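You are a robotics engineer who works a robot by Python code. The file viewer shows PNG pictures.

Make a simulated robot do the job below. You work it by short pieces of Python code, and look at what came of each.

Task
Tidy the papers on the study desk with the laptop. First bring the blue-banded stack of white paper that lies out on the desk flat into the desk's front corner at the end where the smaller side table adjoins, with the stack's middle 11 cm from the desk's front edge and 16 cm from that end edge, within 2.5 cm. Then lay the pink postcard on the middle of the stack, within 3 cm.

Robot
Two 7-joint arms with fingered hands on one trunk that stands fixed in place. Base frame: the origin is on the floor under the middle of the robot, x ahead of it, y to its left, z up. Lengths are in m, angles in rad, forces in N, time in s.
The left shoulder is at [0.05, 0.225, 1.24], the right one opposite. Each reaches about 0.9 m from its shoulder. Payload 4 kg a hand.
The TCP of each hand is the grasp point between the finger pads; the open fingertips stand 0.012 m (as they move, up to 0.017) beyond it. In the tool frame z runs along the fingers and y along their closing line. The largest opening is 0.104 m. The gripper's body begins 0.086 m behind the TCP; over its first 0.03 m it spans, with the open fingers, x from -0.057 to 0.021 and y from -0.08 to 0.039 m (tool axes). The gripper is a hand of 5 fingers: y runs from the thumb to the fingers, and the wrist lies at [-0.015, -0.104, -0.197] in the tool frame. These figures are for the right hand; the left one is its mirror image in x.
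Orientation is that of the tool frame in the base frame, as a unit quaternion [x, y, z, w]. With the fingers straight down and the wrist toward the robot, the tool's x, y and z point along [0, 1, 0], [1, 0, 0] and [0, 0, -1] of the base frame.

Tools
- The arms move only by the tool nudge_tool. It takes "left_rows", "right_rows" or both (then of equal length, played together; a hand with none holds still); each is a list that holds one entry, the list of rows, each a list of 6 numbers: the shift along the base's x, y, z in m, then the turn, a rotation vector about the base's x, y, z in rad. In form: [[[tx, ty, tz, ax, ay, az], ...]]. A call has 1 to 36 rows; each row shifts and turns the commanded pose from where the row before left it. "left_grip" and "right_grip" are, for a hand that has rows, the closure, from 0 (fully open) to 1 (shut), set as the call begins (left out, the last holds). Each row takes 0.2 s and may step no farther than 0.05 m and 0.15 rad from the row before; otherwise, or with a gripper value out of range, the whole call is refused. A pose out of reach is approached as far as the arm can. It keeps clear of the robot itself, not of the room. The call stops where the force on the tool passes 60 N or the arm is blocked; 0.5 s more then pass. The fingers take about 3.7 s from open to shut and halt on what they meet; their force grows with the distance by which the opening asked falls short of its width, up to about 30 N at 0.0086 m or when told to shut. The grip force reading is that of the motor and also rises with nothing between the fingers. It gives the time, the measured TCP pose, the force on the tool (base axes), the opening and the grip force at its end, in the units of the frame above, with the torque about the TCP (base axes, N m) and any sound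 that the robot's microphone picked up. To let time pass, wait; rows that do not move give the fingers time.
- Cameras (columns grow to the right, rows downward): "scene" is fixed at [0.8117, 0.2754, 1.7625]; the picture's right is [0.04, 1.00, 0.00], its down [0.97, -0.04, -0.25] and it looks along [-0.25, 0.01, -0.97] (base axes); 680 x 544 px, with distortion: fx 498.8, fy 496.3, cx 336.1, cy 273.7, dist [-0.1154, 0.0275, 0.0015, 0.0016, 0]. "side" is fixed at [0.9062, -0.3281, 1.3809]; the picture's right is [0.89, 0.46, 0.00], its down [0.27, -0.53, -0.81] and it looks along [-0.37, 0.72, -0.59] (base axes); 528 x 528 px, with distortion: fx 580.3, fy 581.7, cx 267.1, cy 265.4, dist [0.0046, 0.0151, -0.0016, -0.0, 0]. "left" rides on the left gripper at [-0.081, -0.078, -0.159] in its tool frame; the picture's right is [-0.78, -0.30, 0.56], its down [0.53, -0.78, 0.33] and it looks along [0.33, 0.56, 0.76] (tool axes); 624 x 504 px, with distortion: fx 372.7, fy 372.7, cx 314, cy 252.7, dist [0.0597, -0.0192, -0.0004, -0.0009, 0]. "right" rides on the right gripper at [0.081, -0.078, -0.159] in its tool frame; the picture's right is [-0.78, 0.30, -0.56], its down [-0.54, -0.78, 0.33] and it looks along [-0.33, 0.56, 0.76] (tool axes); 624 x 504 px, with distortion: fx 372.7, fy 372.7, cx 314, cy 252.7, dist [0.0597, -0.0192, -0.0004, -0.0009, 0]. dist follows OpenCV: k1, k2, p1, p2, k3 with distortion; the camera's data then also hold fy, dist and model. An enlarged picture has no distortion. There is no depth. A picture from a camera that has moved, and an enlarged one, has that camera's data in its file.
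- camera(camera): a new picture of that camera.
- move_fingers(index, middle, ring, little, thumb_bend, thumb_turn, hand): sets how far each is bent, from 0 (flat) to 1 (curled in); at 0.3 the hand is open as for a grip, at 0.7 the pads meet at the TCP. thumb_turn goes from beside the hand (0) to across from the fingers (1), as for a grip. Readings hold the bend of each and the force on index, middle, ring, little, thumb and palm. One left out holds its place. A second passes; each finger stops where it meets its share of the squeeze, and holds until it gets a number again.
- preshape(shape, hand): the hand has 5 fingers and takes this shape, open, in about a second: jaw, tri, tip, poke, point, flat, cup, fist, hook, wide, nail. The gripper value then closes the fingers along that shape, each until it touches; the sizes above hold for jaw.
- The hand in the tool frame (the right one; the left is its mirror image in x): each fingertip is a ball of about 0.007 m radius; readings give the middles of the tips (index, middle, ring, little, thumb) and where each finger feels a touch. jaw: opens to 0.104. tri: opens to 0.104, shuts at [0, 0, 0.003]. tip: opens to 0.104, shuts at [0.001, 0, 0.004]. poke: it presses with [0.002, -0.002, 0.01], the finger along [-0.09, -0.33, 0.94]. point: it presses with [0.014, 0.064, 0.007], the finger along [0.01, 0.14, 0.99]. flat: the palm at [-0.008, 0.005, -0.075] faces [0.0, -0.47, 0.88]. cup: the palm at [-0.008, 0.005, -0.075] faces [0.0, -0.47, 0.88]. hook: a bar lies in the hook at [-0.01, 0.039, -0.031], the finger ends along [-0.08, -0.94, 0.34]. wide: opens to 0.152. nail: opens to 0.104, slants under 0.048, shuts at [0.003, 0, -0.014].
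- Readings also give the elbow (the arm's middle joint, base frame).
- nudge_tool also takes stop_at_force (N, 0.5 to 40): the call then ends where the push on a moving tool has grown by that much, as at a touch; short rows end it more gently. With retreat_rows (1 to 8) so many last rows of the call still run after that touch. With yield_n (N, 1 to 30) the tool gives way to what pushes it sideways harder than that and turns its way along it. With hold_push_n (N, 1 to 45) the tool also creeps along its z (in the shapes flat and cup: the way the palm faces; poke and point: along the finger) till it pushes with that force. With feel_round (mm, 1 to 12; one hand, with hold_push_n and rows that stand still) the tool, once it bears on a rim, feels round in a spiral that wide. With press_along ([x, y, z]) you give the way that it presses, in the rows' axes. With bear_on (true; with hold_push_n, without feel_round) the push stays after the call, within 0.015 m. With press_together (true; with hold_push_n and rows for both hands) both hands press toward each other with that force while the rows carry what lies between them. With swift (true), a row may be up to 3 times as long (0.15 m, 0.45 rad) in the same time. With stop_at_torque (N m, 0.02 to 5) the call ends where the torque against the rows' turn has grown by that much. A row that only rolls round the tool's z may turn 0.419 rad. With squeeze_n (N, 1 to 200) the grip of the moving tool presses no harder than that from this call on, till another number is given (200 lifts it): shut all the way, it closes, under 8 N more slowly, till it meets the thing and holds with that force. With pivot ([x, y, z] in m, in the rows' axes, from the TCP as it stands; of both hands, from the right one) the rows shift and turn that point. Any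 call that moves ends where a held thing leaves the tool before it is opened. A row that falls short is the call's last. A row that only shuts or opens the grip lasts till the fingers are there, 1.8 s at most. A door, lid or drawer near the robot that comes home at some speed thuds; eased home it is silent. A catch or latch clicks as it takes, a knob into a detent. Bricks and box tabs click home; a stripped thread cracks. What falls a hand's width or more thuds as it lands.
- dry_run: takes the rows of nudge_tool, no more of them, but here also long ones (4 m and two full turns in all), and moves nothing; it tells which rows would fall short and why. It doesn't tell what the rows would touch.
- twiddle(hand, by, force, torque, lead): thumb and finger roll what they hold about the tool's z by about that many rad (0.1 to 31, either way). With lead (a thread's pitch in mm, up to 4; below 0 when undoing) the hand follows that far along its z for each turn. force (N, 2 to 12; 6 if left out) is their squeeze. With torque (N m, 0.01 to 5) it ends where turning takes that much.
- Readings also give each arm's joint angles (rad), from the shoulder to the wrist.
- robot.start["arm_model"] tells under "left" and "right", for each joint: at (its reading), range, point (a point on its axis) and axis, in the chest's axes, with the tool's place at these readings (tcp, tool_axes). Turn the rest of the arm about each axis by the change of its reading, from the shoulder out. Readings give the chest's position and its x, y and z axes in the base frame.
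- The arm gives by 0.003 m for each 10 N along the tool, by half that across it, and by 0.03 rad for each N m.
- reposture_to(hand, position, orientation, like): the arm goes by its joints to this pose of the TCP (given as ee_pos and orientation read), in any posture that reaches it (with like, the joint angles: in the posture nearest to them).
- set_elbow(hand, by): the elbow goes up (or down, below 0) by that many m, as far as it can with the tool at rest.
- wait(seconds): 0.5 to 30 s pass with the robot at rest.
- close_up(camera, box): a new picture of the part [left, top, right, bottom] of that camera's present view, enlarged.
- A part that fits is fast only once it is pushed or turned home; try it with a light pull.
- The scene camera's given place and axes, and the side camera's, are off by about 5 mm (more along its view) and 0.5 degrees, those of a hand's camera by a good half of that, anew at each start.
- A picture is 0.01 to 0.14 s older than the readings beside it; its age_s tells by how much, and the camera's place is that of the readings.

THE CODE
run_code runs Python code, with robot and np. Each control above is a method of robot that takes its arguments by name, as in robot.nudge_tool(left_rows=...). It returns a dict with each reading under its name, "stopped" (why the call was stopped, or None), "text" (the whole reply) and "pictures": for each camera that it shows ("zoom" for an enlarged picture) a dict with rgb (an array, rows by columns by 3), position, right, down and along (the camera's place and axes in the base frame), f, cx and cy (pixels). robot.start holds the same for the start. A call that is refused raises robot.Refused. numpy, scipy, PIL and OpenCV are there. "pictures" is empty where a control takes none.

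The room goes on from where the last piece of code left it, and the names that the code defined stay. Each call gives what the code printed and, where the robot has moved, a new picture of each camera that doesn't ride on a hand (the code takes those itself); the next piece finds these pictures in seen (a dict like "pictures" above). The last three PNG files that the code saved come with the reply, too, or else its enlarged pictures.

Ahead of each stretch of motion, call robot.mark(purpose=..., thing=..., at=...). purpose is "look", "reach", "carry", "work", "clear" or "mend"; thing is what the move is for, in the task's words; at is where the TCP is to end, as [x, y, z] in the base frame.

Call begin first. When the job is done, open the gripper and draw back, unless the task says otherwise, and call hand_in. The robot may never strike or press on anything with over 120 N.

Request:
begin()

```text
The code runs in /workdir/runs/start0.
t: 0.0
left_ee_pos: [0.3482, 0.5149, 0.9546]
left_orientation: [0.511, 0.859, 0.0, 0.001]
left_wrist_force: [-0.3, 0.0, -0.5]
left_torque: [0.0, -0.01, 0.01]
left_width: 0.1037
left_gripper_force: 0.1
left_shape: jaw
left_bend: [0.3, 0.3, 0.3, 0.3, 0.3, 0.97]
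left_finger forces: [0.0, 0.0, 0.1, 0.1, 0.0, 0.0]
left_fingertips: [[-0.0058, 0.0587, 0.0023], [0.0112, 0.0588, 0.0039], [0.0273, 0.0594, 0.0003], [0.043, 0.0571, -0.0187], [0.0001, -0.0585, 0.0026]]
left_joint angles: [-0.389, 0.674, 0.726, 2.236, 0.656, -1.531, 0.394]
left_elbow: [-0.0359, 0.4533, 0.9879]
right_ee_pos: [0.5338, -0.0, 0.9959]
right_orientation: [0.512, 0.859, 0.0, 0.001]
right_wrist_force: [0.2, -0.2, 0.6]
right_torque: [0.0, 0.0, 0.02]
right_width: 0.1036
right_gripper_force: 0.0
right_shape: jaw
right_bend: [0.3, 0.3, 0.3, 0.3, 0.3, 0.97]
right_finger forces: [0.1, 0.1, 0.0, 0.0, 0.0, 0.1]
right_fingertips: [[0.0052, 0.058, 0.0025], [-0.0108, 0.0589, 0.0042], [-0.0286, 0.0597, -0.0002], [-0.0432, 0.0569, -0.0186], [-0.0004, -0.059, 0.0023]]
right_joint angles: [0.941, 0.37, -0.953, 1.885, 0.663, -1.522, 0.623]
right_elbow: [0.3249, -0.3352, 1.0509]
chest position: [-0.0011, 0.0003, 1.241]
chest axes: [[1.0, 0.0, 0.0], [0.0, 1.0, 0.0], [0.0, 0.0, 1.0]]
at 0 s; pictures: scene, side
```

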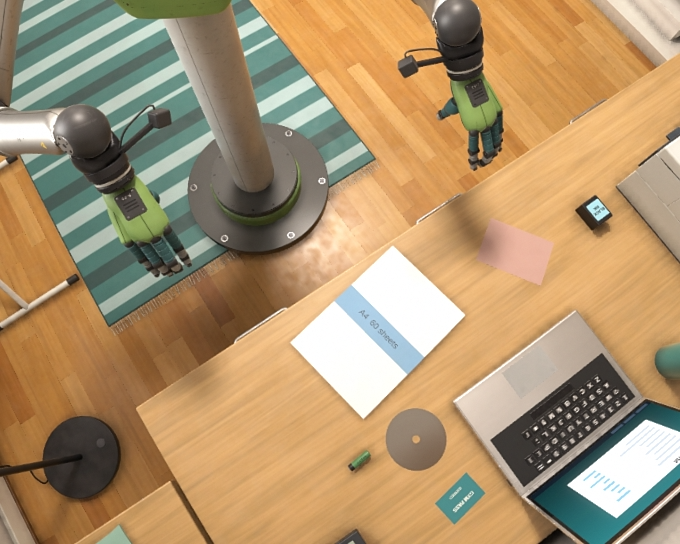

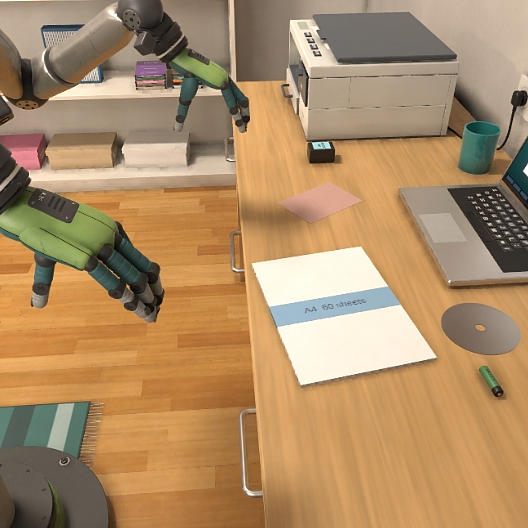

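```python
import cv2, json
from PIL import Image
print(robot.start.keys())
print(robot.start['arm_model'])
S=robot.start['pictures']
for k,v in S.items(): print(k,{a:b for a,b in v.items() if a!='rgb'})
for c in ['left','right']:
    r=robot.camera(camera=c)
    p=r['pictures'][c]
    Image.fromarray(p['rgb']).save(f'{c}.png')
    print({a:b for a,b in p.items() if a!='rgb'})
Image.fromarray(S['scene']['rgb']).resize((1360,1088),Image.LANCZOS).save('sc.png')
```

```text
dict_keys(['stopped', 'text', 't', 'left_ee_pos', 'left_orientation', 'left_wrist_force', 'left_torque', 'left_width', 'left_gripper_force', 'left_shape', 'left_bend', 'left_finger forces', 'left_fingertips', 'left_joint angles', 'left_elbow', 'right_ee_pos', 'right_orientation', 'right_wrist_force', 'right_torque', 'right_width', 'right_gripper_force', 'right_shape', 'right_bend', 'right_finger forces', 'right_fingertips', 'right_joint angles', 'right_elbow', 'chest position', 'chest axes', 'pictures', 'arm_model'])
{'left': {'at': [-0.38973, 0.67317, 0.72606, 2.23507, 0.65712, -1.53153, 0.39462], 'range': [[-1.15192, 2.96706], [-0.40143, 2.56563], [-2.56563, 2.56563], [0.03491, 2.51327], [-2.86234, 2.86234], [-2.00713, 2.00713], [-3.00197, 3.00197]], 'point': [[0.05, 0.155, 0.0], [0.05, 0.225, 0.0], [0.0188, 0.2905, -0.0759], [-0.037, 0.4536, -0.2511], [0.0588, 0.4724, -0.206], [0.2498, 0.4778, -0.0885], [0.279, 0.4936, -0.1324]], 'axis': [[0.0, -1.0, 0.0], [0.925, 0.0, -0.3799], [0.297, -0.6235, 0.7232], [0.437, -0.5846, -0.6835], [-0.8516, -0.0243, -0.5237], [0.1692, -0.9582, -0.2306], [-0.5293, -0.2857, 0.7989]], 'slides': [False, False, False, False, False, False, False], 'tcp': [0.3488, 0.5142, -0.2858], 'tool_axes': [[-0.4758, 0.8796, -0.0007], [0.8796, 0.4758, -0.0004], [0.0, -0.0007, -1.0]]}, 'right':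 {'at': [0.94021, 0.36949, -0.95278, 1.88496, 0.66235, -1.5228, 0.62256], 'range': [[-1.15192, 2.96706], [-0.40143, 2.56563], [-2.56563, 2.56563], [0.03491, 2.51327], [-2.86234, 2.86234], [-2.00713, 2.00713], [-3.00197, 3.00197]], 'point': [[0.05, -0.155, 0.0], [0.05, -0.225, 0.0], [0.1291, -0.2629, -0.0577], [0.3252, -0.3362, -0.1866], [0.3767, -0.2503, -0.1477], [0.4482, -0.063, -0.0467], [0.4773, -0.0473, -0.0907]], 'axis': [[0.0, -1.0, 0.0], [-0.5896, 0.0, -0.8077], [0.7531, -0.3612, -0.5498], [0.3115, -0.5403, 0.7817], [0.3184, 0.8344, 0.4499], [0.7963, -0.4929, 0.3507], [0.5291, 0.2864, -0.7988]], 'slides': [False, False, False, False, False, False, False], 'tcp': [0.5328, -0.0001, -0.244], 'tool_axes': [[-0.4759, 0.8795, 0.0001], [0.8795, 0.4759, -0.0003], [-0.0003, 0.0, -1.0]]}}
scene {'position': array([0.8117, 0.2754, 1.7625]), 'right': array([0.0369, 0.9993, 0.    ]), 'down': array([ 0.9687, -0.0358, -0.2457]), 'along': array([-0.2456,  0.0091, -0.9693]), 'f': 498.8, 'cx': 336.1, 'cy': 273.7, 'fy': 496.3, 'dist': array([-0.1154,  0.0275,  0.0015,  0.0016,  0.    ]), 'model': 'radial', 'age_s': 0.067}
right {'position': array([0.4258, 0.0334, 1.1557]), 'right': array([ 0.6291, -0.5415,  0.5578]), 'down': array([-0.4293, -0.8402, -0.3315]), 'along': array([ 0.6481, -0.031 , -0.7609]), 'f': 372.7, 'cx': 314.0, 'cy': 252.7, 'fy': 372.7, 'dist': array([ 0.0597, -0.0192, -0.0004, -0.0009,  0.    ]), 'model': 'radial', 'age_s': 0.027}
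left {'position': array([0.3186, 0.4054, 1.1123]), 'right': array([ 0.1094, -0.824 , -0.556 ]), 'down': array([-0.9378,  0.0998, -0.3325]), 'along': array([ 0.3295,  0.5577, -0.7617]), 'f': 372.7, 'cx': 314.0, 'cy': 252.7, 'fy': 372.7, 'dist': array([ 0.0597, -0.0192, -0.0004, -0.0009,  0.    ]), 'model': 'radial', 'age_s': 0.044}
side {'position': array([ 0.9062, -0.3281,  1.3809]), 'right': array([0.8876, 0.4607, 0.    ]), 'down': array([ 0.2728, -0.5257, -0.8057]), 'along': array([-0.3712,  0.7151, -0.5923]), 'f': 580.3, 'cx': 267.1, 'cy': 265.4, 'fy': 581.7, 'dist': array([ 0.0046,  0.0151, -0.0016, -0.    ,  0.    ]), 'model': 'radial', 'age_s': 0.1}
{'position': array([0.3186, 0.4054, 1.1123]), 'right': array([ 0.1094, -0.824 , -0.556 ]), 'down': array([-0.9378,  0.0998, -0.3325]), 'along': array([ 0.3295,  0.5577, -0.7617]), 'f': 372.7, 'cx': 314.0, 'cy': 252.7, 'fy': 372.7, 'dist': array([ 0.0597, -0.0192, -0.0004, -0.0009,  0.    ]), 'model': 'radial', 'age_s': 0.044}
{'position': array([0.4258, 0.0334, 1.1557]), 'right': array([ 0.6291, -0.5415,  0.5578]), 'down': array([-0.4293, -0.8402, -0.3315]), 'along': array([ 0.6481, -0.031 , -0.7609]), 'f': 372.7, 'cx': 314.0, 'cy': 252.7, 'fy': 372.7, 'dist': array([ 0.0597, -0.0192, -0.0004, -0.0009,  0.    ]), 'model': 'radial', 'age_s': 0.027}
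at 0 s; pictures: left.png, right.png, sc.png
```

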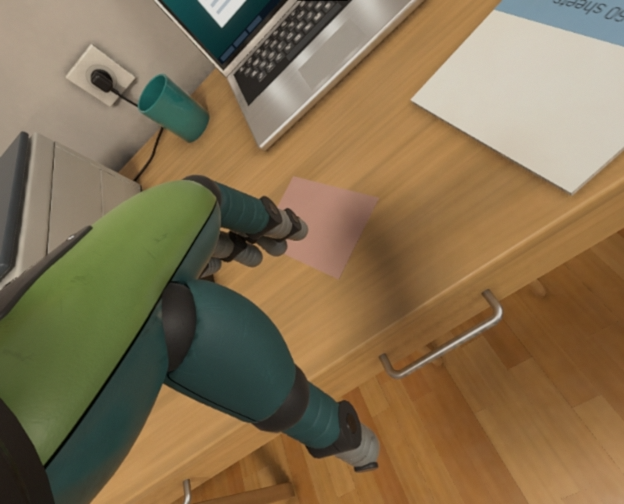

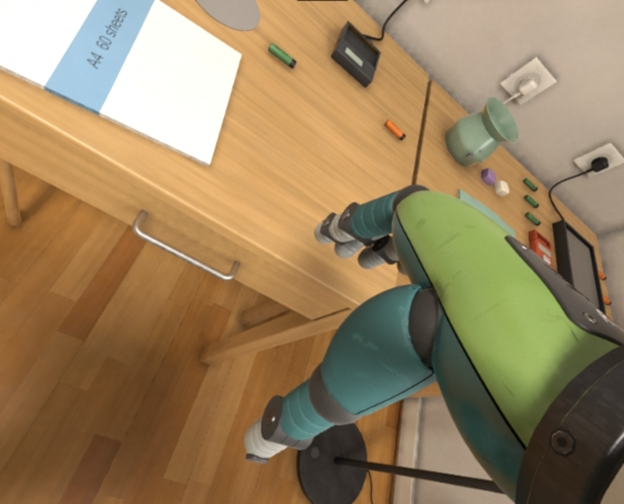

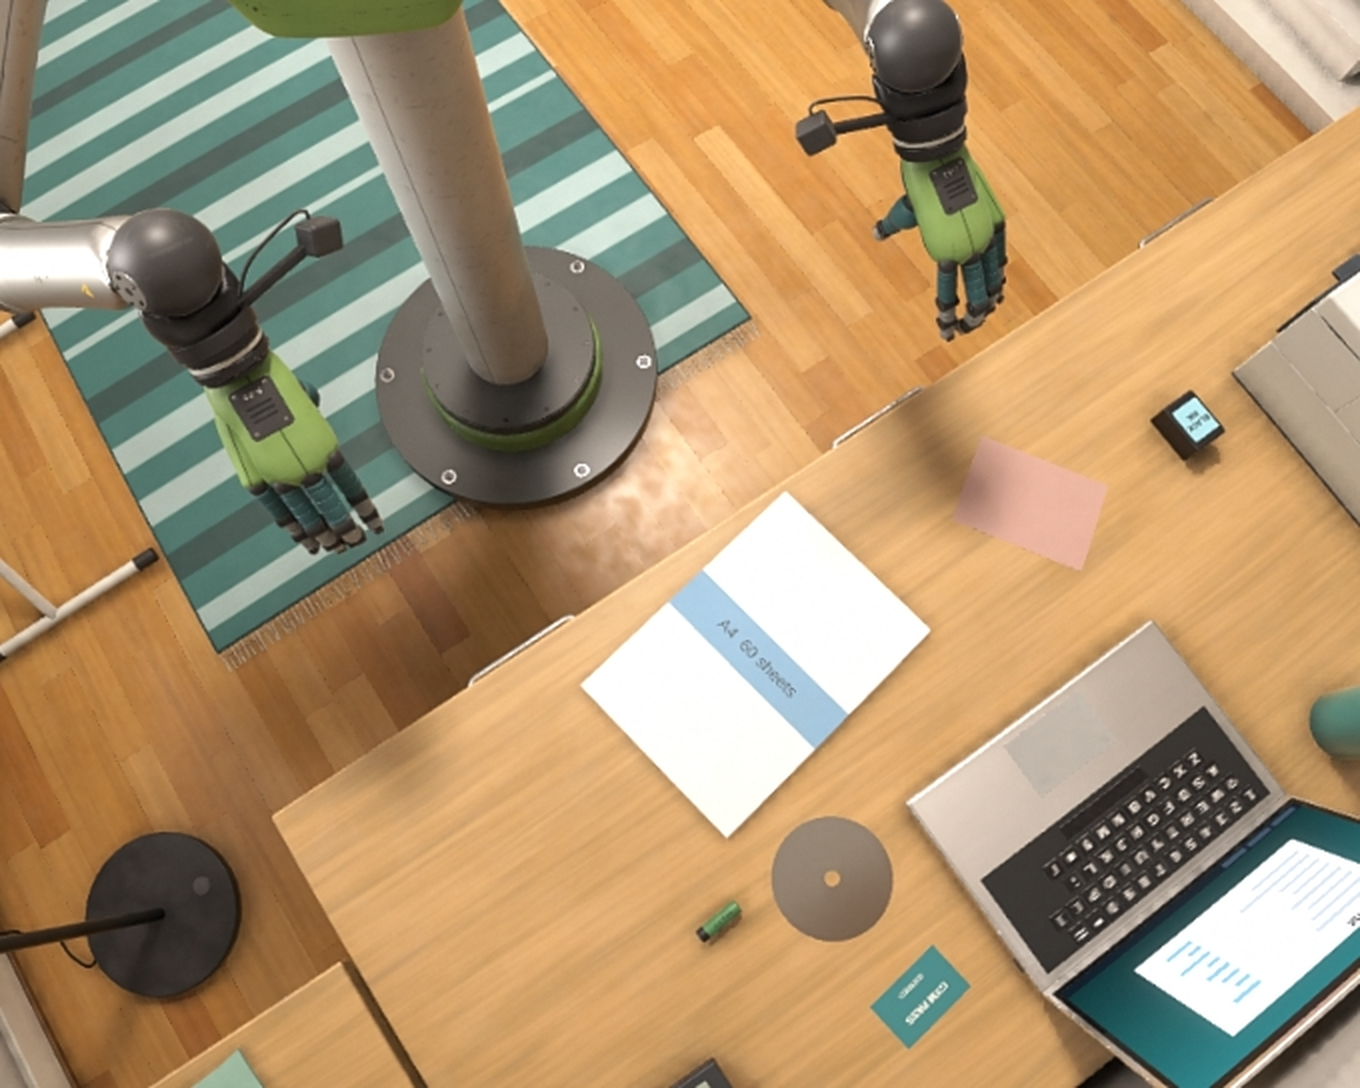

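```python
from scipy.spatial.transform import Rotation as Rot
np.set_printoptions(precision=4,suppress=True,linewidth=150)
def ray(p,uv):
    K=np.array([[p['f'],0,p['cx']],[0,p.get('fy',p['f']),p['cy']],[0,0,1]])
    d=np.array(p.get('dist',np.zeros(5)),float)
    xy=cv2.undistortPointsIter(np.array([[uv]],float),K,d,None,None,(cv2.TERM_CRITERIA_COUNT|cv2.TERM_CRITERIA_EPS,50,1e-9))[0,0]
    v=xy[0]*np.array(p['right'])+xy[1]*np.array(p['down'])+np.array(p['along'])
    return np.array(p['position']),v/np.linalg.norm(v)
def onz(p,uv,z):
    o,v=ray(p,uv); return o+v*(z-o[2])/v[2]
def tri(obs):
    A=np.zeros((3,3));b=np.zeros(3)
    rs=[ray(p,uv) for p,uv in obs]
    for o,v in rs:
        M=np.eye(3)-np.outer(v,v);A+=M;b+=M@o
    x=np.linalg.solve(A,b)
    return x,[round(float(np.linalg.norm(np.cross(x-o,v))),4) for o,v in rs]
def proj(p,X):
    X=np.atleast_2d(X)-np.array(p['position'])
    c=np.stack([X@np.array(p['right']),X@np.array(p['down']),X@np.array(p['along'])],1)
    K=np.array([[p['f'],0,p['cx']],[0,p.get('fy',p['f']),p['cy']],[0,0,1]])
    return cv2.projectPoints(c,np.zeros(3),np.zeros(3),K,np.array(p.get('dist',np.zeros(5)),float))[0][:,0]
def zoom(cam,box,name):
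    r=robot.close_up(camera=cam,box=box); p=r['pictures']['zoom']; Image.fromarray(p['rgb']).save(name); return p
z1=zoom('scene',[275,230,485,430],'z1.png')
z2=zoom('side',[235,225,455,405],'z2.png')
z3=zoom('scene',[455,195,575,305],'z3.png')
for z in (z1,z2,z3): print(z['rgb'].shape,{a:b for a,b in z.items() if a!='rgb'})
```

```text
(545, 680, 3) {'position': array([0.8117, 0.2754, 1.7625]), 'right': array([0.0369, 0.9993, 0.    ]), 'down': array([ 0.9687, -0.0358, -0.2457]), 'along': array([-0.2456,  0.0091, -0.9693]), 'f': 1329.5, 'cx': 220.3, 'cy': 118.3, 'age_s': 0.067}
(528, 528, 3) {'position': array([ 0.9062, -0.3281,  1.3809]), 'right': array([0.8876, 0.4607, 0.    ]), 'down': array([ 0.2728, -0.5257, -0.8057]), 'along': array([-0.3712,  0.7151, -0.5923]), 'f': 1393.2, 'cx': 76.9, 'cy': 144.9, 'age_s': 0.1}
(545, 680, 3) {'position': array([0.8117, 0.2754, 1.7625]), 'right': array([0.0369, 0.9993, 0.    ]), 'down': array([ 0.9687, -0.0358, -0.2457]), 'along': array([-0.2456,  0.0091, -0.9693]), 'f': 2393.9, 'cx': -536.5, 'cy': 391.2, 'age_s': 0.067}
at 0 s; pictures: z1.png, z2.png, z3.png
```

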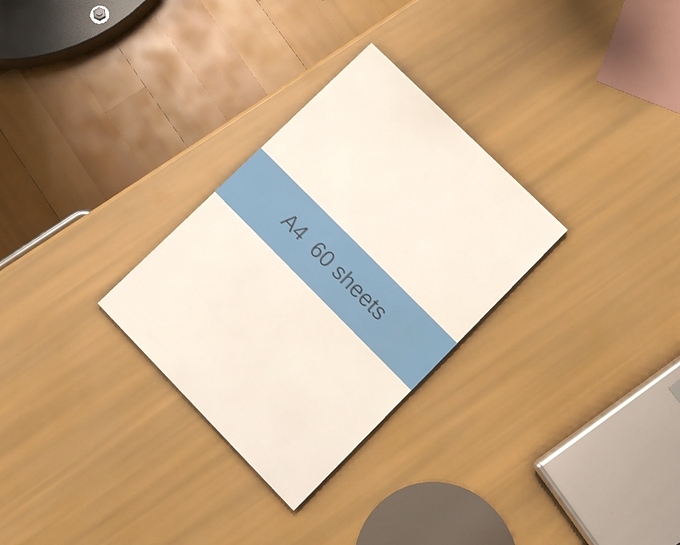

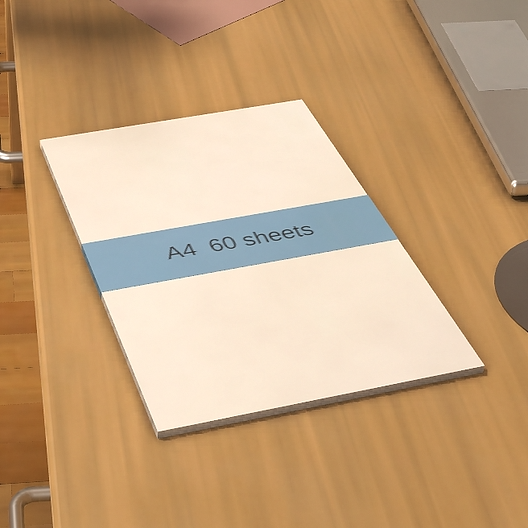

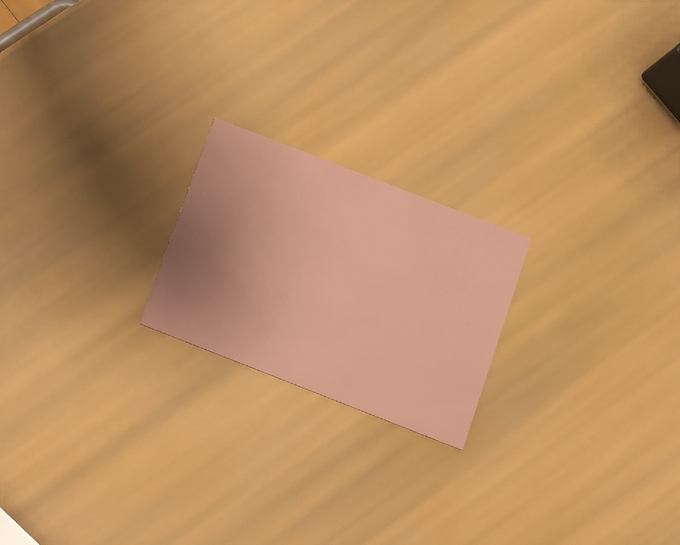

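```python
a=[(372,43),(567,230),(294.5,510),(97.5,303)]
b=[(40,140),(302,99.5),(485.5,365.5),(157.5,432.5)]
st=[]
for u,v in zip(a,b):
    x,e=tri([(z1,u),(z2,v)]);st.append(x);print(x,e)
st=np.array(st)
print([np.linalg.norm(st[i]-st[(i+1)%4]) for i in range(4)])
print('L',tri([(z1,a[0]),(z2,b[0]),(S['left'],(573,191))]),tri([(z1,a[1]),(z2,b[1]),(S['left'],(412,99))]))
print('R',tri([(z1,a[2]),(z2,b[2]),(S['right'],(241,54))]),tri([(z1,a[3]),(z2,b[3]),(S['right'],(210,162))]))
z4=zoom('scene',[115,330,275,544],'z1.png')
z5=zoom('side',[215,150,385,290],'z2.png')
z6=zoom('side',[200,350,380,528],'z3.png')
```

```text
[0.4993 0.4045 0.7682] [0.0041, 0.0041]
[0.6539 0.5421 0.7705] [0.0029, 0.0029]
[0.8501 0.3271 0.7662] [0.0017, 0.0017]
[0.695  0.1869 0.7643] [0.003, 0.003]
[np.float64(0.20693583980574823), np.float64(0.2910264281928474), np.float64(0.20905891508777114), np.float64(0.29263354611580183)]
L (array([0.498, 0.403, 0.767]), [0.0056, 0.0033, 0.0042]) (array([0.6527, 0.5431, 0.767 ]), [0.0036, 0.0032, 0.0024])
R (array([0.8503, 0.3259, 0.7648]), [0.0021, 0.0025, 0.003]) (array([0.6955, 0.1856, 0.7652]), [0.0032, 0.0031, 0.0019])
at 0 s; pictures: z1.png, z2.png, z3.png
```

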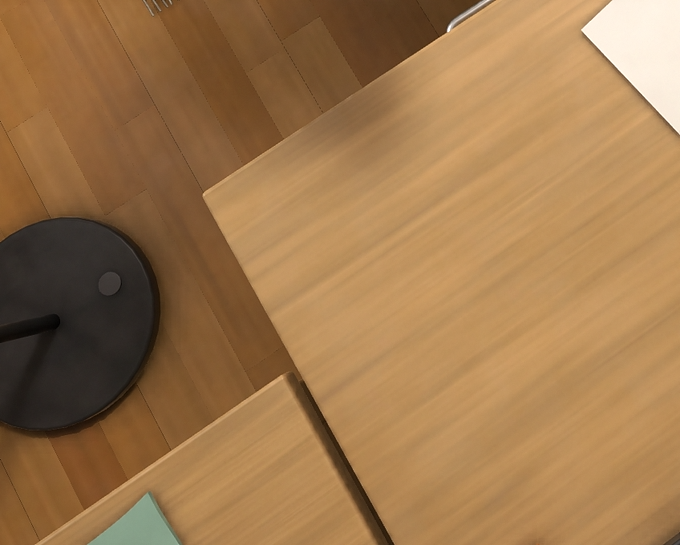

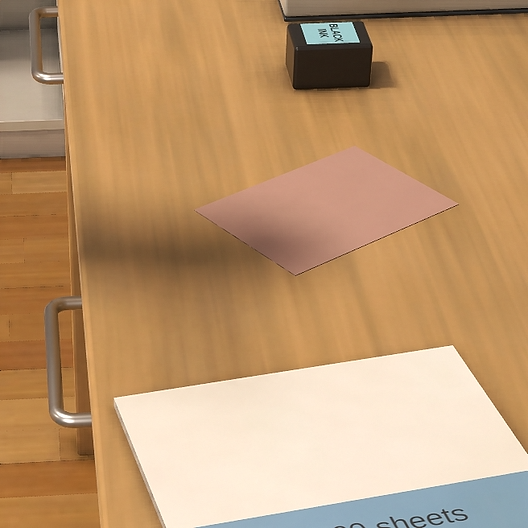

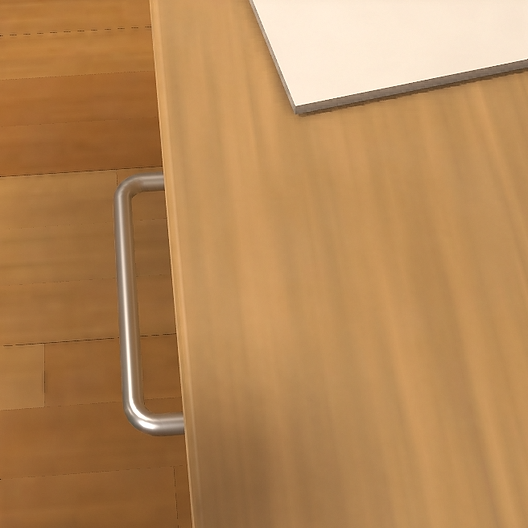

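```python
z7=zoom('left',[260,60,624,400],'z1.png')
z8=zoom('right',[0,0,330,300],'z2.png')
z9=zoom('right',[180,170,420,390],'z3.png')
```

```text
at 0 s; pictures: z1.png, z2.png, z3.png
```

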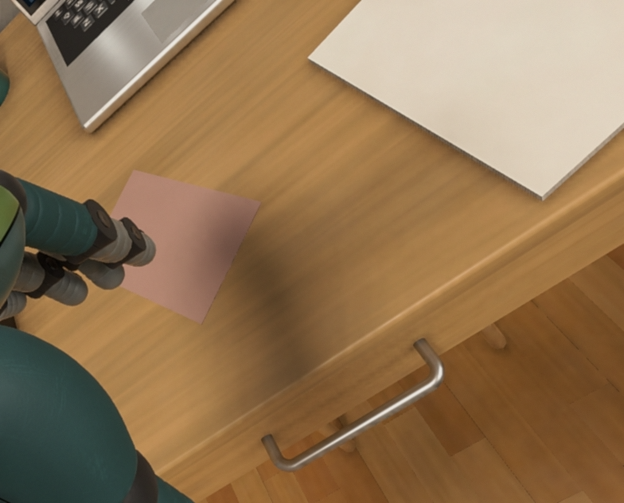

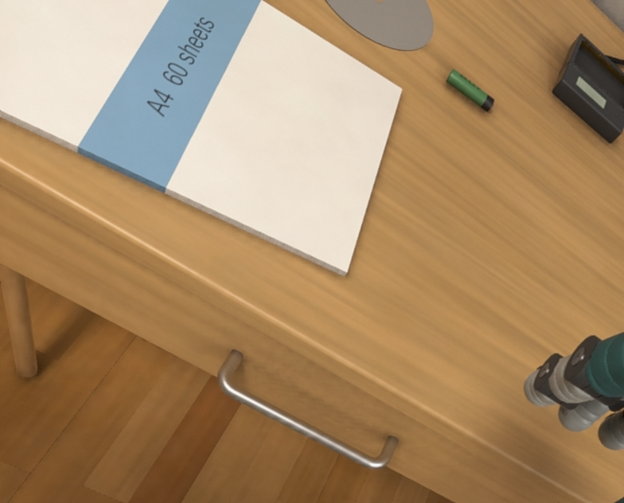

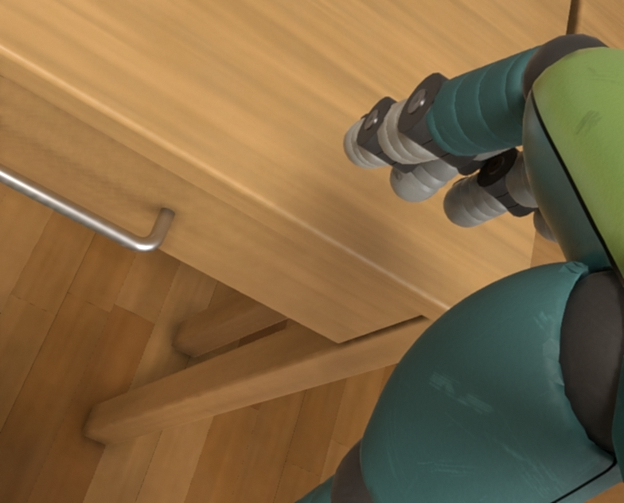

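```python
from scipy.optimize import least_squares
def adj(p,d):
    q=dict(p);R=Rot.from_rotvec(d[3:]).as_matrix()
    q['position']=np.array(p['position'])+d[:3]
    for k in('right','down','along'):q[k]=R@np.array(p[k])
    return q
obs=[]
for i in range(4): obs+=[('scene',z1,i,a[i]),('side',z2,i,b[i])]
obs+=[('left',z7,0,(543,196)),('left',z7,1,(308,58)),('right',z8,2,(402,89)),('right',z8,3,(347,272))]
pc1=[(214.5,117),(531,239),(463.5,449),(140,323)]
pc2=[(195.5,210),(354,146),(459,204),(296,275)]
for i in range(4): obs+=[('scene',z3,4+i,pc1[i]),('side',z5,4+i,pc2[i])]
obs+=[('left',z7,4,(201,322.5)),('left',z7,6,(134.5,169.5)),('left',z7,7,(260.5,202))]
cams=['scene','side','left','right']
def rect(c,ang,L,W,z):
    u=np.array([np.cos(ang),np.sin(ang)]);v=np.array([-u[1],u[0]])
    return np.array([[*(c+su*L/2*u+sv*W/2*v),z] for su,sv in[(1,1),(1,-1),(-1,-1),(-1,1)]])
def pts(x):
    zd=x[24]
    s=rect(x[25:27],x[27],x[28],x[29],zd+0.006)
    c=rect(x[30:32],x[32],x[33],x[34],zd+0.0005)[[3,0,1,2]]
    return np.vstack([s,c])
def res(x):
    P=pts(x);r=[]
    for cam,p,i,uv in obs:
        k=cams.index(cam)
        r+=list((proj(adj(p,x[6*k:6*k+6]),P[i])[0]-uv)/1.0)
    for k in range(4):
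        s=1 if k<2 else .6
        r+=list(x[6*k:6*k+3]/(0.004*s))+list(x[6*k+3:6*k+6]/(0.006*s))
    r+=[(x[28]-.297)/.001,(x[29]-.210)/.001]
    return np.array(r)
x0=np.r_[np.zeros(24),0.755,0.675,0.365,np.radians(132),.297,.21,0.5,0.68,np.radians(70),.148,.105]
sol=least_squares(res,x0,x_scale=0.01);X=sol.x
print(sol.cost,X[:24].reshape(4,6),X[24:],np.degrees(X[[27,32]]))
print(np.sqrt(np.diag(np.linalg.inv(sol.jac.T@sol.jac)))[24:])
print(res(X)[:-26])
D={c:X[6*k:6*k+6] for k,c in enumerate(cams)}
zd=X[24]
print(pts(X))
print('edge')
for cam,p,uv in [('scene',z4,(202,194)),('scene',z4,(440,37)),('scene',z1,(0,268)),('scene',z1,(415,0)),('scene',z3,(0,54)),('scene',S['scene'],(679,53.5)),('side',z6,(150,0)),('side',z6,(191,527)),('side',z5,(57,0)),('side',z5,(100,527)),('scene',z4,(298,372)),('scene',z4,(394,544))]:
    print(cam,onz(adj(p,D[cam]),uv,zd-0.002))
```

```text
11.806900132114874 [[ 0.0006 -0.0039  0.0094 -0.0004  0.0052  0.002 ]
 [ 0.      0.      0.0004 -0.0036 -0.0007  0.0017]
 [ 0.0007  0.0009 -0.0037 -0.0001 -0.0007 -0.0008]
 [-0.0009  0.0005  0.0002  0.0009  0.0003  0.0016]] [0.7593 0.6708 0.3624 2.3074 0.2959 0.2096 0.5133 0.6676 1.1385 0.1473 0.1041] [132.2042  65.2327]
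[0.0023 0.002  0.0019 0.0028 0.0007 0.0006 0.0022 0.0024 0.0034 0.0006 0.0005]
[-1.2813 -0.5306 -0.4524  0.2689  0.2881 -0.2869  0.0932  0.0383 -0.6376  0.6491 -0.0372  0.1918 -0.033   0.1993  0.4432 -0.5135 -0.994   0.4901
  0.1803 -0.5173 -0.1591 -0.3228  0.0363  0.2562  0.5706  0.7637 -0.8584 -0.0587  0.1434 -0.6997  1.0449  0.029  -0.4917  0.0084 -0.0826 -0.0407
  0.6422 -0.1564 -0.1806  0.1584  0.9661  0.2844 -0.4886 -0.0632  0.786  -0.3162]
[[0.4938 0.4016 0.7653]
 [0.6491 0.5424 0.7653]
 [0.8479 0.3232 0.7653]
 [0.6926 0.1824 0.7653]
 [0.4352 0.6225 0.7598]
 [0.4969 0.7563 0.7598]
 [0.5914 0.7126 0.7598]
 [0.5297 0.5789 0.7598]]
edge
scene [ 0.8162 -0.1335  0.7573]
scene [0.6934 0.0612 0.7573]
scene [0.6621 0.1074 0.7573]
scene [0.4565 0.4406 0.7573]
scene [0.4    0.5293 0.7573]
scene [-0.0114  1.1849  0.7573]
side [0.5927 0.2198 0.7573]
side [ 0.7432 -0.0214  0.7573]
side [0.1765 0.8813 0.7573]
side [0.5378 0.3062 0.7573]
scene [ 0.9563 -0.0474  0.7573]
scene [1.0828 0.0327 0.7573]
at 0 s; pictures: none, as the robot has not moved
```

```python
E=np.array([[0.8162,-0.1335],[0.6934,0.0612],[0.6621,0.1074],[0.4565,0.4406],[0.4,0.5293],[0.5927,0.2198],[0.7432,-0.0214],[0.1765,0.8813],[0.5378,0.3062]])
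m=E.mean(0);e2=np.linalg.svd(E-m)[2][0];e2*=np.sign(e2[1])
e=np.r_[e2,0];n=np.array([e[1],-e[0],0]);up=np.array([0,0,1.])
C=np.r_[m+e2*((E[0]-m)@e2),0]
def en(P): P=np.asarray(P);return np.stack([(P-C)@e,(P-C)@n,P[...,2]],-1)
def W(a,b,z): return C+a*e+b*n+z*up
yn=np.degrees(np.arctan2(n[1],n[0]));print(C,e,n,yn)
print('end edge',en([0.9563,-0.0474,0]),en([1.0828,0.0327,0]))
print(en(pts(X)))
A={k:adj(S[k],D[k]) for k in cams}
for nm,cam,uv in[('batt','scene',(350,468)),('batt','scene',(368,454)),('cd','scene',(400,413)),('obatt','right',(395,130)),('chg','right',(332,56)),('ink','scene',(578,211))]:
    print(nm,en(onz(A[cam],uv,zd)))
print('handle1',[ (en(x),r) for x,r in [tri([(adj(z6,D['side']),(127,186)),(adj(z8,D['right']),(226,383))]),tri([(adj(z6,D['side']),(137,421)),(adj(z8,D['right']),(378,462))])]])
print('handle2',[ (en(x),r) for x,r in [tri([(adj(z5,D['side']),(53,306)),(adj(z7,D['left']),(284,466))]),tri([(adj(z5,D['side']),(59,417)),(adj(z7,D['left']),(438,376))])]])
def ori(yaw,th):
    # hand heading yaw (deg), tool z pitched th deg below the horizontal (90: straight down), fingers ahead/on top
    h=np.array([np.cos(np.radians(yaw)),np.sin(np.radians(yaw)),0]);t=np.radians(th)
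    z=np.cos(t)*h-np.sin(t)*up;y=np.sin(t)*h+np.cos(t)*up
    return Rot.from_matrix(np.stack([np.cross(y,z),y,z],1))
last=robot.start
def pose(h): return np.array(last[h+'_ee_pos']),Rot.from_quat(last[h+'_orientation'])
def legs(h,wps):
    p,R=pose(h);rows=[]
    for q,Q in wps:
        rows.append([*map(float,np.array(q)-p),*map(float,(Q*R.inv()).as_rotvec())]);p,R=np.array(q),Q
    return rows
T=W(.16,.11,zd+.006);print('target',T)
c0=np.r_[X[25:27],zd+.006];dang=yn+90-np.degrees(X[27]);print(dang)
g0=np.array([0.577,0.391,zd+.006+.015]);g1=T+Rot.from_euler('z',dang,degrees=True).apply(g0-c0);print(g1)
wp=[(g0+[0,0,.03],ori(0,90)),(g0,ori(0,90)),(g1,ori(dang,90)),(g1+[-.01,0,.04],ori(dang,90)),(W(.84,.17,zd+.015),ori(yn,90)),(W(.84,.045,zd+.015),ori(yn,90)),(W(.83,-.08,zd+.02),ori(yn,25)),(W(.83,-.02,zd),ori(yn,25)),(W(.83,-.02,zd+.09),ori(yn,25)),(W(.245,-.015,zd+.09),ori(-1,30)),(W(.245,-.015,zd+.006),ori(-1,30)),(W(.245,-.015,zd+.006),ori(-1,22)),(W(.245,-.015,zd+.006),ori(-1,15))]
print(robot.dry_run(left_rows=[legs('left',wp)],right_rows=[legs('right',[([.42,-.30,1.0],pose('right')[1])]*len(wp))])['text'])
```

```text
[ 0.8153 -0.1341  0.    ] [-0.5319  0.8468  0.    ] [0.8468 0.5319 0.    ] 32.131348352632415
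end edge [-0.0016  0.1655  0.    ] [-0.0011  0.3152  0.    ]
[[0.6246 0.0126 0.7653]
 [0.6613 0.219  0.7653]
 [0.3699 0.2708 0.7653]
 [0.3332 0.0644 0.7653]
 [0.8429 0.0805 0.7598]
 [0.9233 0.2039 0.7598]
 [0.8361 0.2607 0.7598]
 [0.7556 0.1374 0.7598]]
batt [0.2952 0.3332 0.7593]
batt [0.339  0.3311 0.7593]
cd [0.436  0.3024 0.7593]
obatt [0.0651 0.3919 0.7593]
chg [0.24   0.4403 0.7593]
ink [1.0199 0.1777 0.7593]
handle1 [(array([ 0.3648, -0.017 ,  0.6766]), [0.0003, 0.0003]), (array([ 0.2334, -0.0171,  0.6739]), [0.0017, 0.0017])]
handle2 [(array([ 0.8643, -0.0178,  0.6732]), [0.0003, 0.0003]), (array([ 0.7303, -0.0186,  0.6744]), [0.0002, 0.0002])]
target [0.8234 0.0599 0.7653]
-10.072852926810725
[0.736  0.1045 0.7803]
every row is in reach
left fingertips at the last pose, as now bent (base frame): [[0.691, 0.058, 0.82], [0.692, 0.075, 0.821], [0.689, 0.092, 0.823], [0.67, 0.108, 0.825], [0.66, 0.065, 0.707]]
right fingertips at the last pose, as now bent (base frame): [[0.467, -0.267, 0.997], [0.476, -0.282, 0.996], [0.484, -0.297, 1.0], [0.49, -0.311, 1.019], [0.367, -0.328, 0.998]]
at 0 s; pictures: scene, side
```

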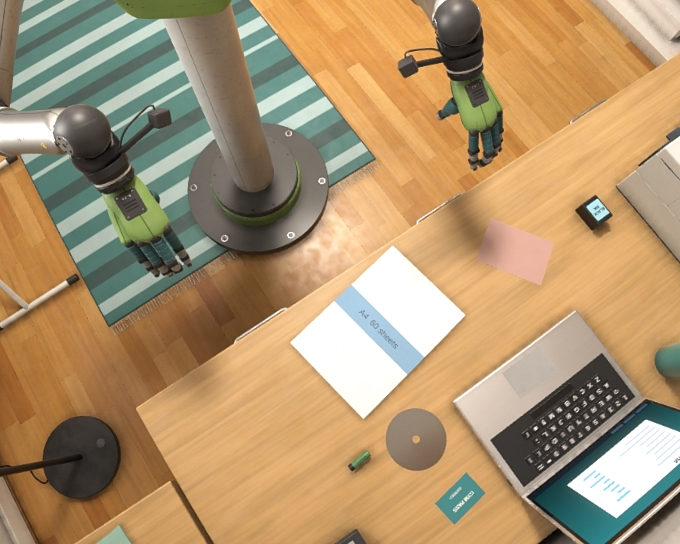

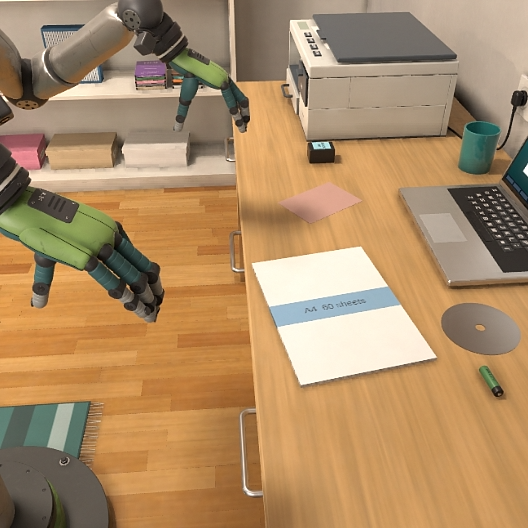

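```python
from scipy.interpolate import PchipInterpolator
from scipy.spatial.transform import RotationSpline, Slerp
def path(h,wps,N,ease=True):
    p,R=pose(h);P=np.array([p]+[w[0] for w in wps]);Rs=[R]+[w[1] for w in wps]
    d=[0]+[max(np.linalg.norm(P[i+1]-P[i]),(Rs[i+1]*Rs[i].inv()).magnitude()/3,1e-5) for i in range(len(wps))]
    s=np.cumsum(d);s/=s[-1]
    if ease:
        k=max(2,N//4);v=np.array([min(1,(i+.7)/k,(N-i-.3)/k) for i in range(N)])
    else: v=np.ones(N)
    u=np.clip(np.r_[0,np.cumsum(v)/v.sum()],0,1)
    Q=PchipInterpolator(s,P)(u);QR=Slerp(s,Rot.concatenate(Rs))(u)
    rows=[[*map(float,Q[i+1]-Q[i]),*map(float,(QR[i+1]*QR[i].inv()).as_rotvec())] for i in range(N)]
    r=np.array(rows);assert np.linalg.norm(r[:,:3],axis=1).max()<.05 and np.linalg.norm(r[:,3:],axis=1).max()<.15,(np.linalg.norm(r[:,:3],axis=1).max(),np.linalg.norm(r[:,3:],axis=1).max())
    return rows
def tips(h='left'):
    p,R=pose(h);return p+R.apply(np.array(last[h+'_fingertips']))
def rep(r,h='left'):
    global last
    last={**last,**r}
    print('stopped',r['stopped'],'t',r['t'])
    for k in['ee_pos','orientation','wrist_force','torque','width','gripper_force','bend','finger forces','fingertips','joint angles','elbow']: print(' ',k,last.get(h+'_'+k))
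    print('  extra',{k:v for k,v in r.items() if k not in robot.start})
    print('  tips e,n,z',en(tips(h)).round(4).tolist())
def hand(cam='left',name=None):
    p=robot.camera(camera=cam)['pictures'][cam];Image.fromarray(p['rgb']).save(name or cam+'.png');return p
h0=g0+[0,0,.02]
robot.mark(purpose='reach',thing='blue-banded stack of white paper',at=h0.tolist())
N=12
L=path('left',[([.50,.43,.875],ori(9,90)),(h0,ori(0,90))],N)
Rr=path('right',[([.50,-.18,1.0],pose('right')[1])],N)
r=robot.nudge_tool(left_rows=[L],right_rows=[Rr],left_grip=0.33);rep(r);print(r['text'])
pl=hand()
```

```text
stopped None t 2.9
  ee_pos [0.5779, 0.3901, 0.8012]
  orientation [0.709, 0.706, -0.002, -0.002]
  wrist_force [0.7, -0.6, 0.8]
  torque [0.01, -0.03, -0.01]
  width 0.0685
  gripper_force 0.1
  bend [0.43, 0.43, 0.43, 0.43, 0.44, 0.99]
  finger forces [0.1, 0.0, 0.0, 0.0, 0.1, 0.0]
  fingertips [[-0.0059, 0.043, 0.0042], [0.0108, 0.0429, 0.0043], [0.0269, 0.0429, -0.0002], [0.042, 0.0444, -0.0138], [-0.0001, -0.0425, 0.0032]]
  joint angles [0.267, 0.599, -0.127, 1.517, 0.567, -1.08, 0.08]
  elbow [0.1479, 0.418, 0.9656]
  extra {"left joints allow a turn about the tool's z of": [1.92, -2.793], "right joints allow a turn about the tool's z of": [2.269, -3.491]}
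  tips e,n,z [[0.5421, 0.1109, 0.7968], [0.5563, 0.1197, 0.7967], [0.5699, 0.1284, 0.8012], [0.5818, 0.1378, 0.8147], [0.5928, 0.0418, 0.7982]]
t: 2.9
left_ee_pos: [0.5779, 0.3901, 0.8012]
left_orientation: [0.709, 0.706, -0.002, -0.002]
left_wrist_force: [0.7, -0.6, 0.8]
left_torque: [0.01, -0.03, -0.01]
left_width: 0.0685
left_gripper_force: 0.1
left_shape: jaw
left_bend: [0.43, 0.43, 0.43, 0.43, 0.44, 0.99]
left_finger forces: [0.1, 0.0, 0.0, 0.0, 0.1, 0.0]
left_fingertips: [[-0.0059, 0.043, 0.0042], [0.0108, 0.0429, 0.0043], [0.0269, 0.0429, -0.0002], [0.042, 0.0444, -0.0138], [-0.0001, -0.0425, 0.0032]]
left_joint angles: [0.267, 0.599, -0.127, 1.517, 0.567, -1.08, 0.08]
left_elbow: [0.1479, 0.418, 0.9656]
right_ee_pos: [0.4991, -0.1787, 1.0004]
right_orientation: [0.511, 0.86, 0.0, -0.001]
right_wrist_force: [-0.2, -0.5, -0.3]
right_torque: [-0.02, 0.0, 0.0]
right_width: 0.1036
right_gripper_force: 0.1
right_shape: jaw
right_bend: [0.3, 0.3, 0.3, 0.3, 0.3, 0.97]
right_finger forces: [0.0, 0.0, 0.0, 0.0, 0.0, 0.0]
right_fingertips: [[0.0052, 0.058, 0.0025], [-0.0108, 0.0589, 0.0042], [-0.0286, 0.0597, -0.0002], [-0.0432, 0.0569, -0.0186], [-0.0004, -0.059, 0.0023]]
right_joint angles: [0.749, 0.866, -0.703, 2.122, 0.937, -1.377, 0.433]
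right_elbow: [0.2217, -0.4829, 1.0784]
left joints allow a turn about the tool's z of: [1.92, -2.793]
right joints allow a turn about the tool's z of: [2.269, -3.491]
chest position: [-0.0011, 0.0004, 1.241]
chest axes: [[1.0, 0.0, 0.0], [0.0, 1.0, -0.0001], [0.0, 0.0001, 1.0]]
at 3 s; pictures: scene, side, left.png
```

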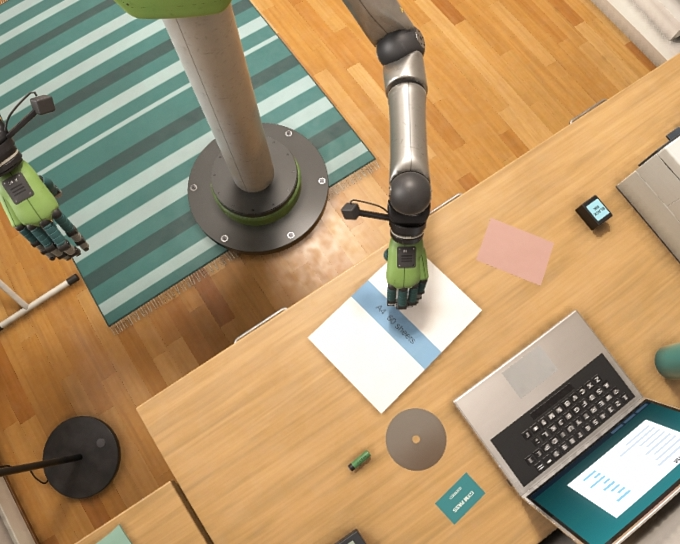

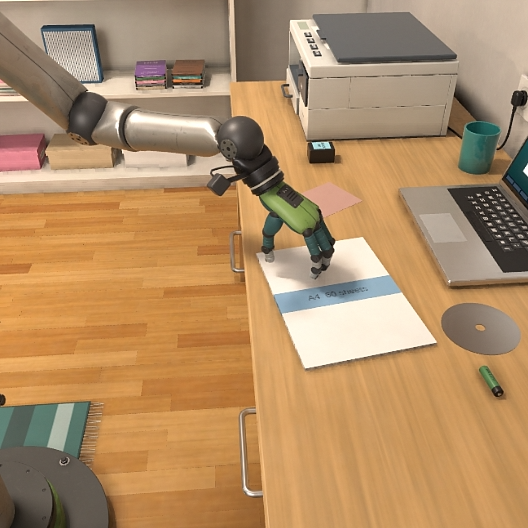

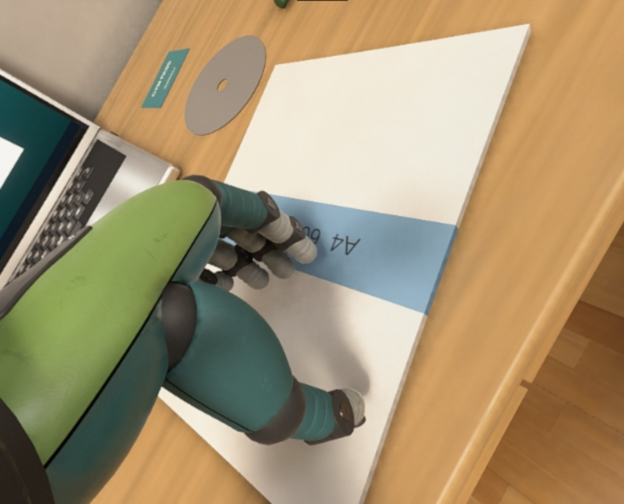

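```python
za=zoom('scene',[290,230,500,430],'z1.png')
zb=zoom('side',[235,210,455,390],'z2.png')
pr=hand('right')
```

```text
at 3 s; pictures: z1.png, z2.png, right.png
```

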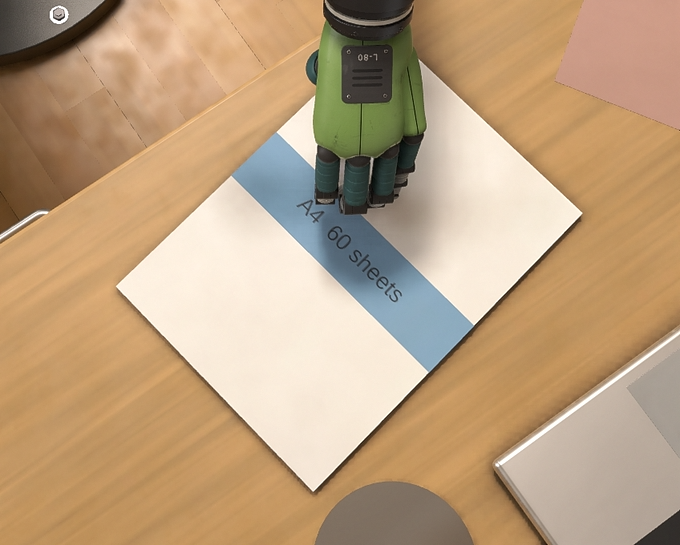

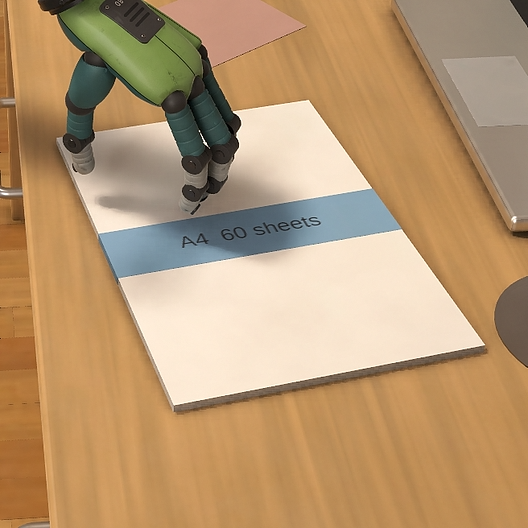

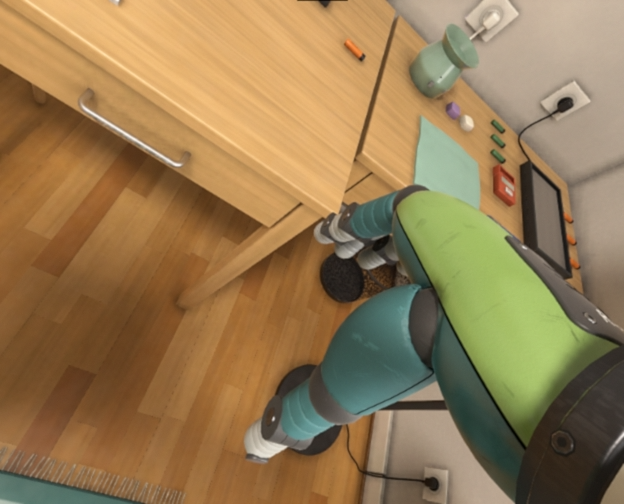

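```python
def fitrect(ob,L,Wd,z,x0,order=[0,1,2,3]):
    f=lambda x:np.concatenate([proj(adj(p,D[c]) if c in('scene','side') else p,rect(x[:2],x[2],L,Wd,z)[order][i])[0]-uv for c,p,i,uv in ob])
    s=least_squares(f,x0,x_scale=.01);print('resid',s.fun.round(1));return s.x
xs=fitrect([('scene',za,1,(582,212.5)),('scene',za,2,(313.5,491)),('scene',za,3,(116,287)),('side',zb,0,(55.5,138)),('side',zb,1,(308.5,100)),('side',zb,2,(485,346)),('side',zb,3,(174,405))],X[28],X[29],zd+.006,X[25:28])
print(xs,np.degrees(xs[2]),en(rect(xs[:2],xs[2],X[28],X[29],0)))
print('left cam',en(onz(pl,(529,24),zd+.006)),en(onz(pl,(275,65),zd+.006)))
print('right cam corner',en(onz(pr,(338,212),zd)),en(onz(pr,(356,157),zd)),en(onz(pr,(395,17),zd)))
c0=np.r_[xs[:2],zd+.006];dang=yn+90-np.degrees(xs[2])
g0=c0+np.array([-.092,.028,.015]);g1=T+Rot.from_euler('z',dang,degrees=True).apply(g0-c0);print(g0,g1,dang)
print(robot.dry_run(left_rows=[legs('left',[(g0,ori(0,90)),(g1-[0,0,.008],ori(dang,90)),(g1+[.012,-.004,-.008],ori(dang,90))])])['text'])
```

```text
resid [ 2.9 -0.3  2.6 -0.3  2.3 -1.9 -0.4  2.1 -0.3  2.1  0.4  2.4 -1.5  4.1]
[0.6589 0.4092 2.3075] 132.20920044858025 [[0.6706 0.0274 0.    ]
 [0.7072 0.2338 0.    ]
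 [0.4159 0.2856 0.    ]
 [0.3792 0.0792 0.    ]]
left cam [0.3655 0.079  0.7653] [0.4037 0.2911 0.7653]
right cam corner [0.0026 0.0056 0.7593] [-0.0021  0.1362  0.7593] [-0.0026  0.6316  0.7593]
[0.5669 0.4372 0.7803] [0.7377 0.1036 0.7803] -10.077852095947833
every row is in reach
left fingertips at the last pose, as now bent (base frame): [[0.79, 0.087, 0.767], [0.793, 0.104, 0.767], [0.796, 0.119, 0.771], [0.801, 0.134, 0.784], [0.707, 0.107, 0.768]]
at 3 s; pictures: scene, side
```

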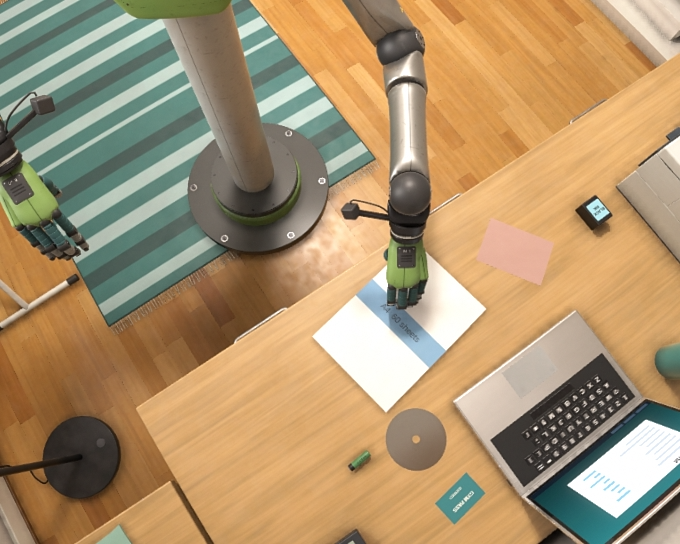

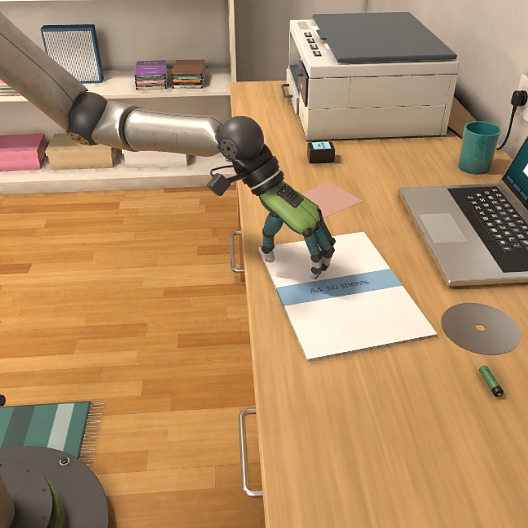

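```python
def stackmask(p):
    im=p['rgb'].astype(int);hsv=cv2.cvtColor(p['rgb'],cv2.COLOR_RGB2HSV)
    return ((hsv[...,1]<55)&(hsv[...,2]>215))
import time
for i in range(3):
    r=robot.camera(camera='scene');p=r['pictures']['scene']
    m=stackmask(p)[300:430,280:440];ys,xs_=np.nonzero(m);print(r.get('t'),r['text'][:60],m.sum(),xs_.mean()+280,ys.mean()+300,xs_.min()+280,ys.max()+300)
    time.sleep(.5)
za=zoom('scene',[290,230,500,430],'z1.png')
zb=zoom('side',[235,210,455,390],'z2.png')
pl=hand()
```

```text
None taken 6896 374.92198375870066 350.7180974477958 280 411
None taken 6905 374.93859522085444 350.70050687907315 280 411
None taken 6900 374.9273913043478 350.6914492753623 280 411
at 3 s; pictures: z1.png, z2.png, left.png
```

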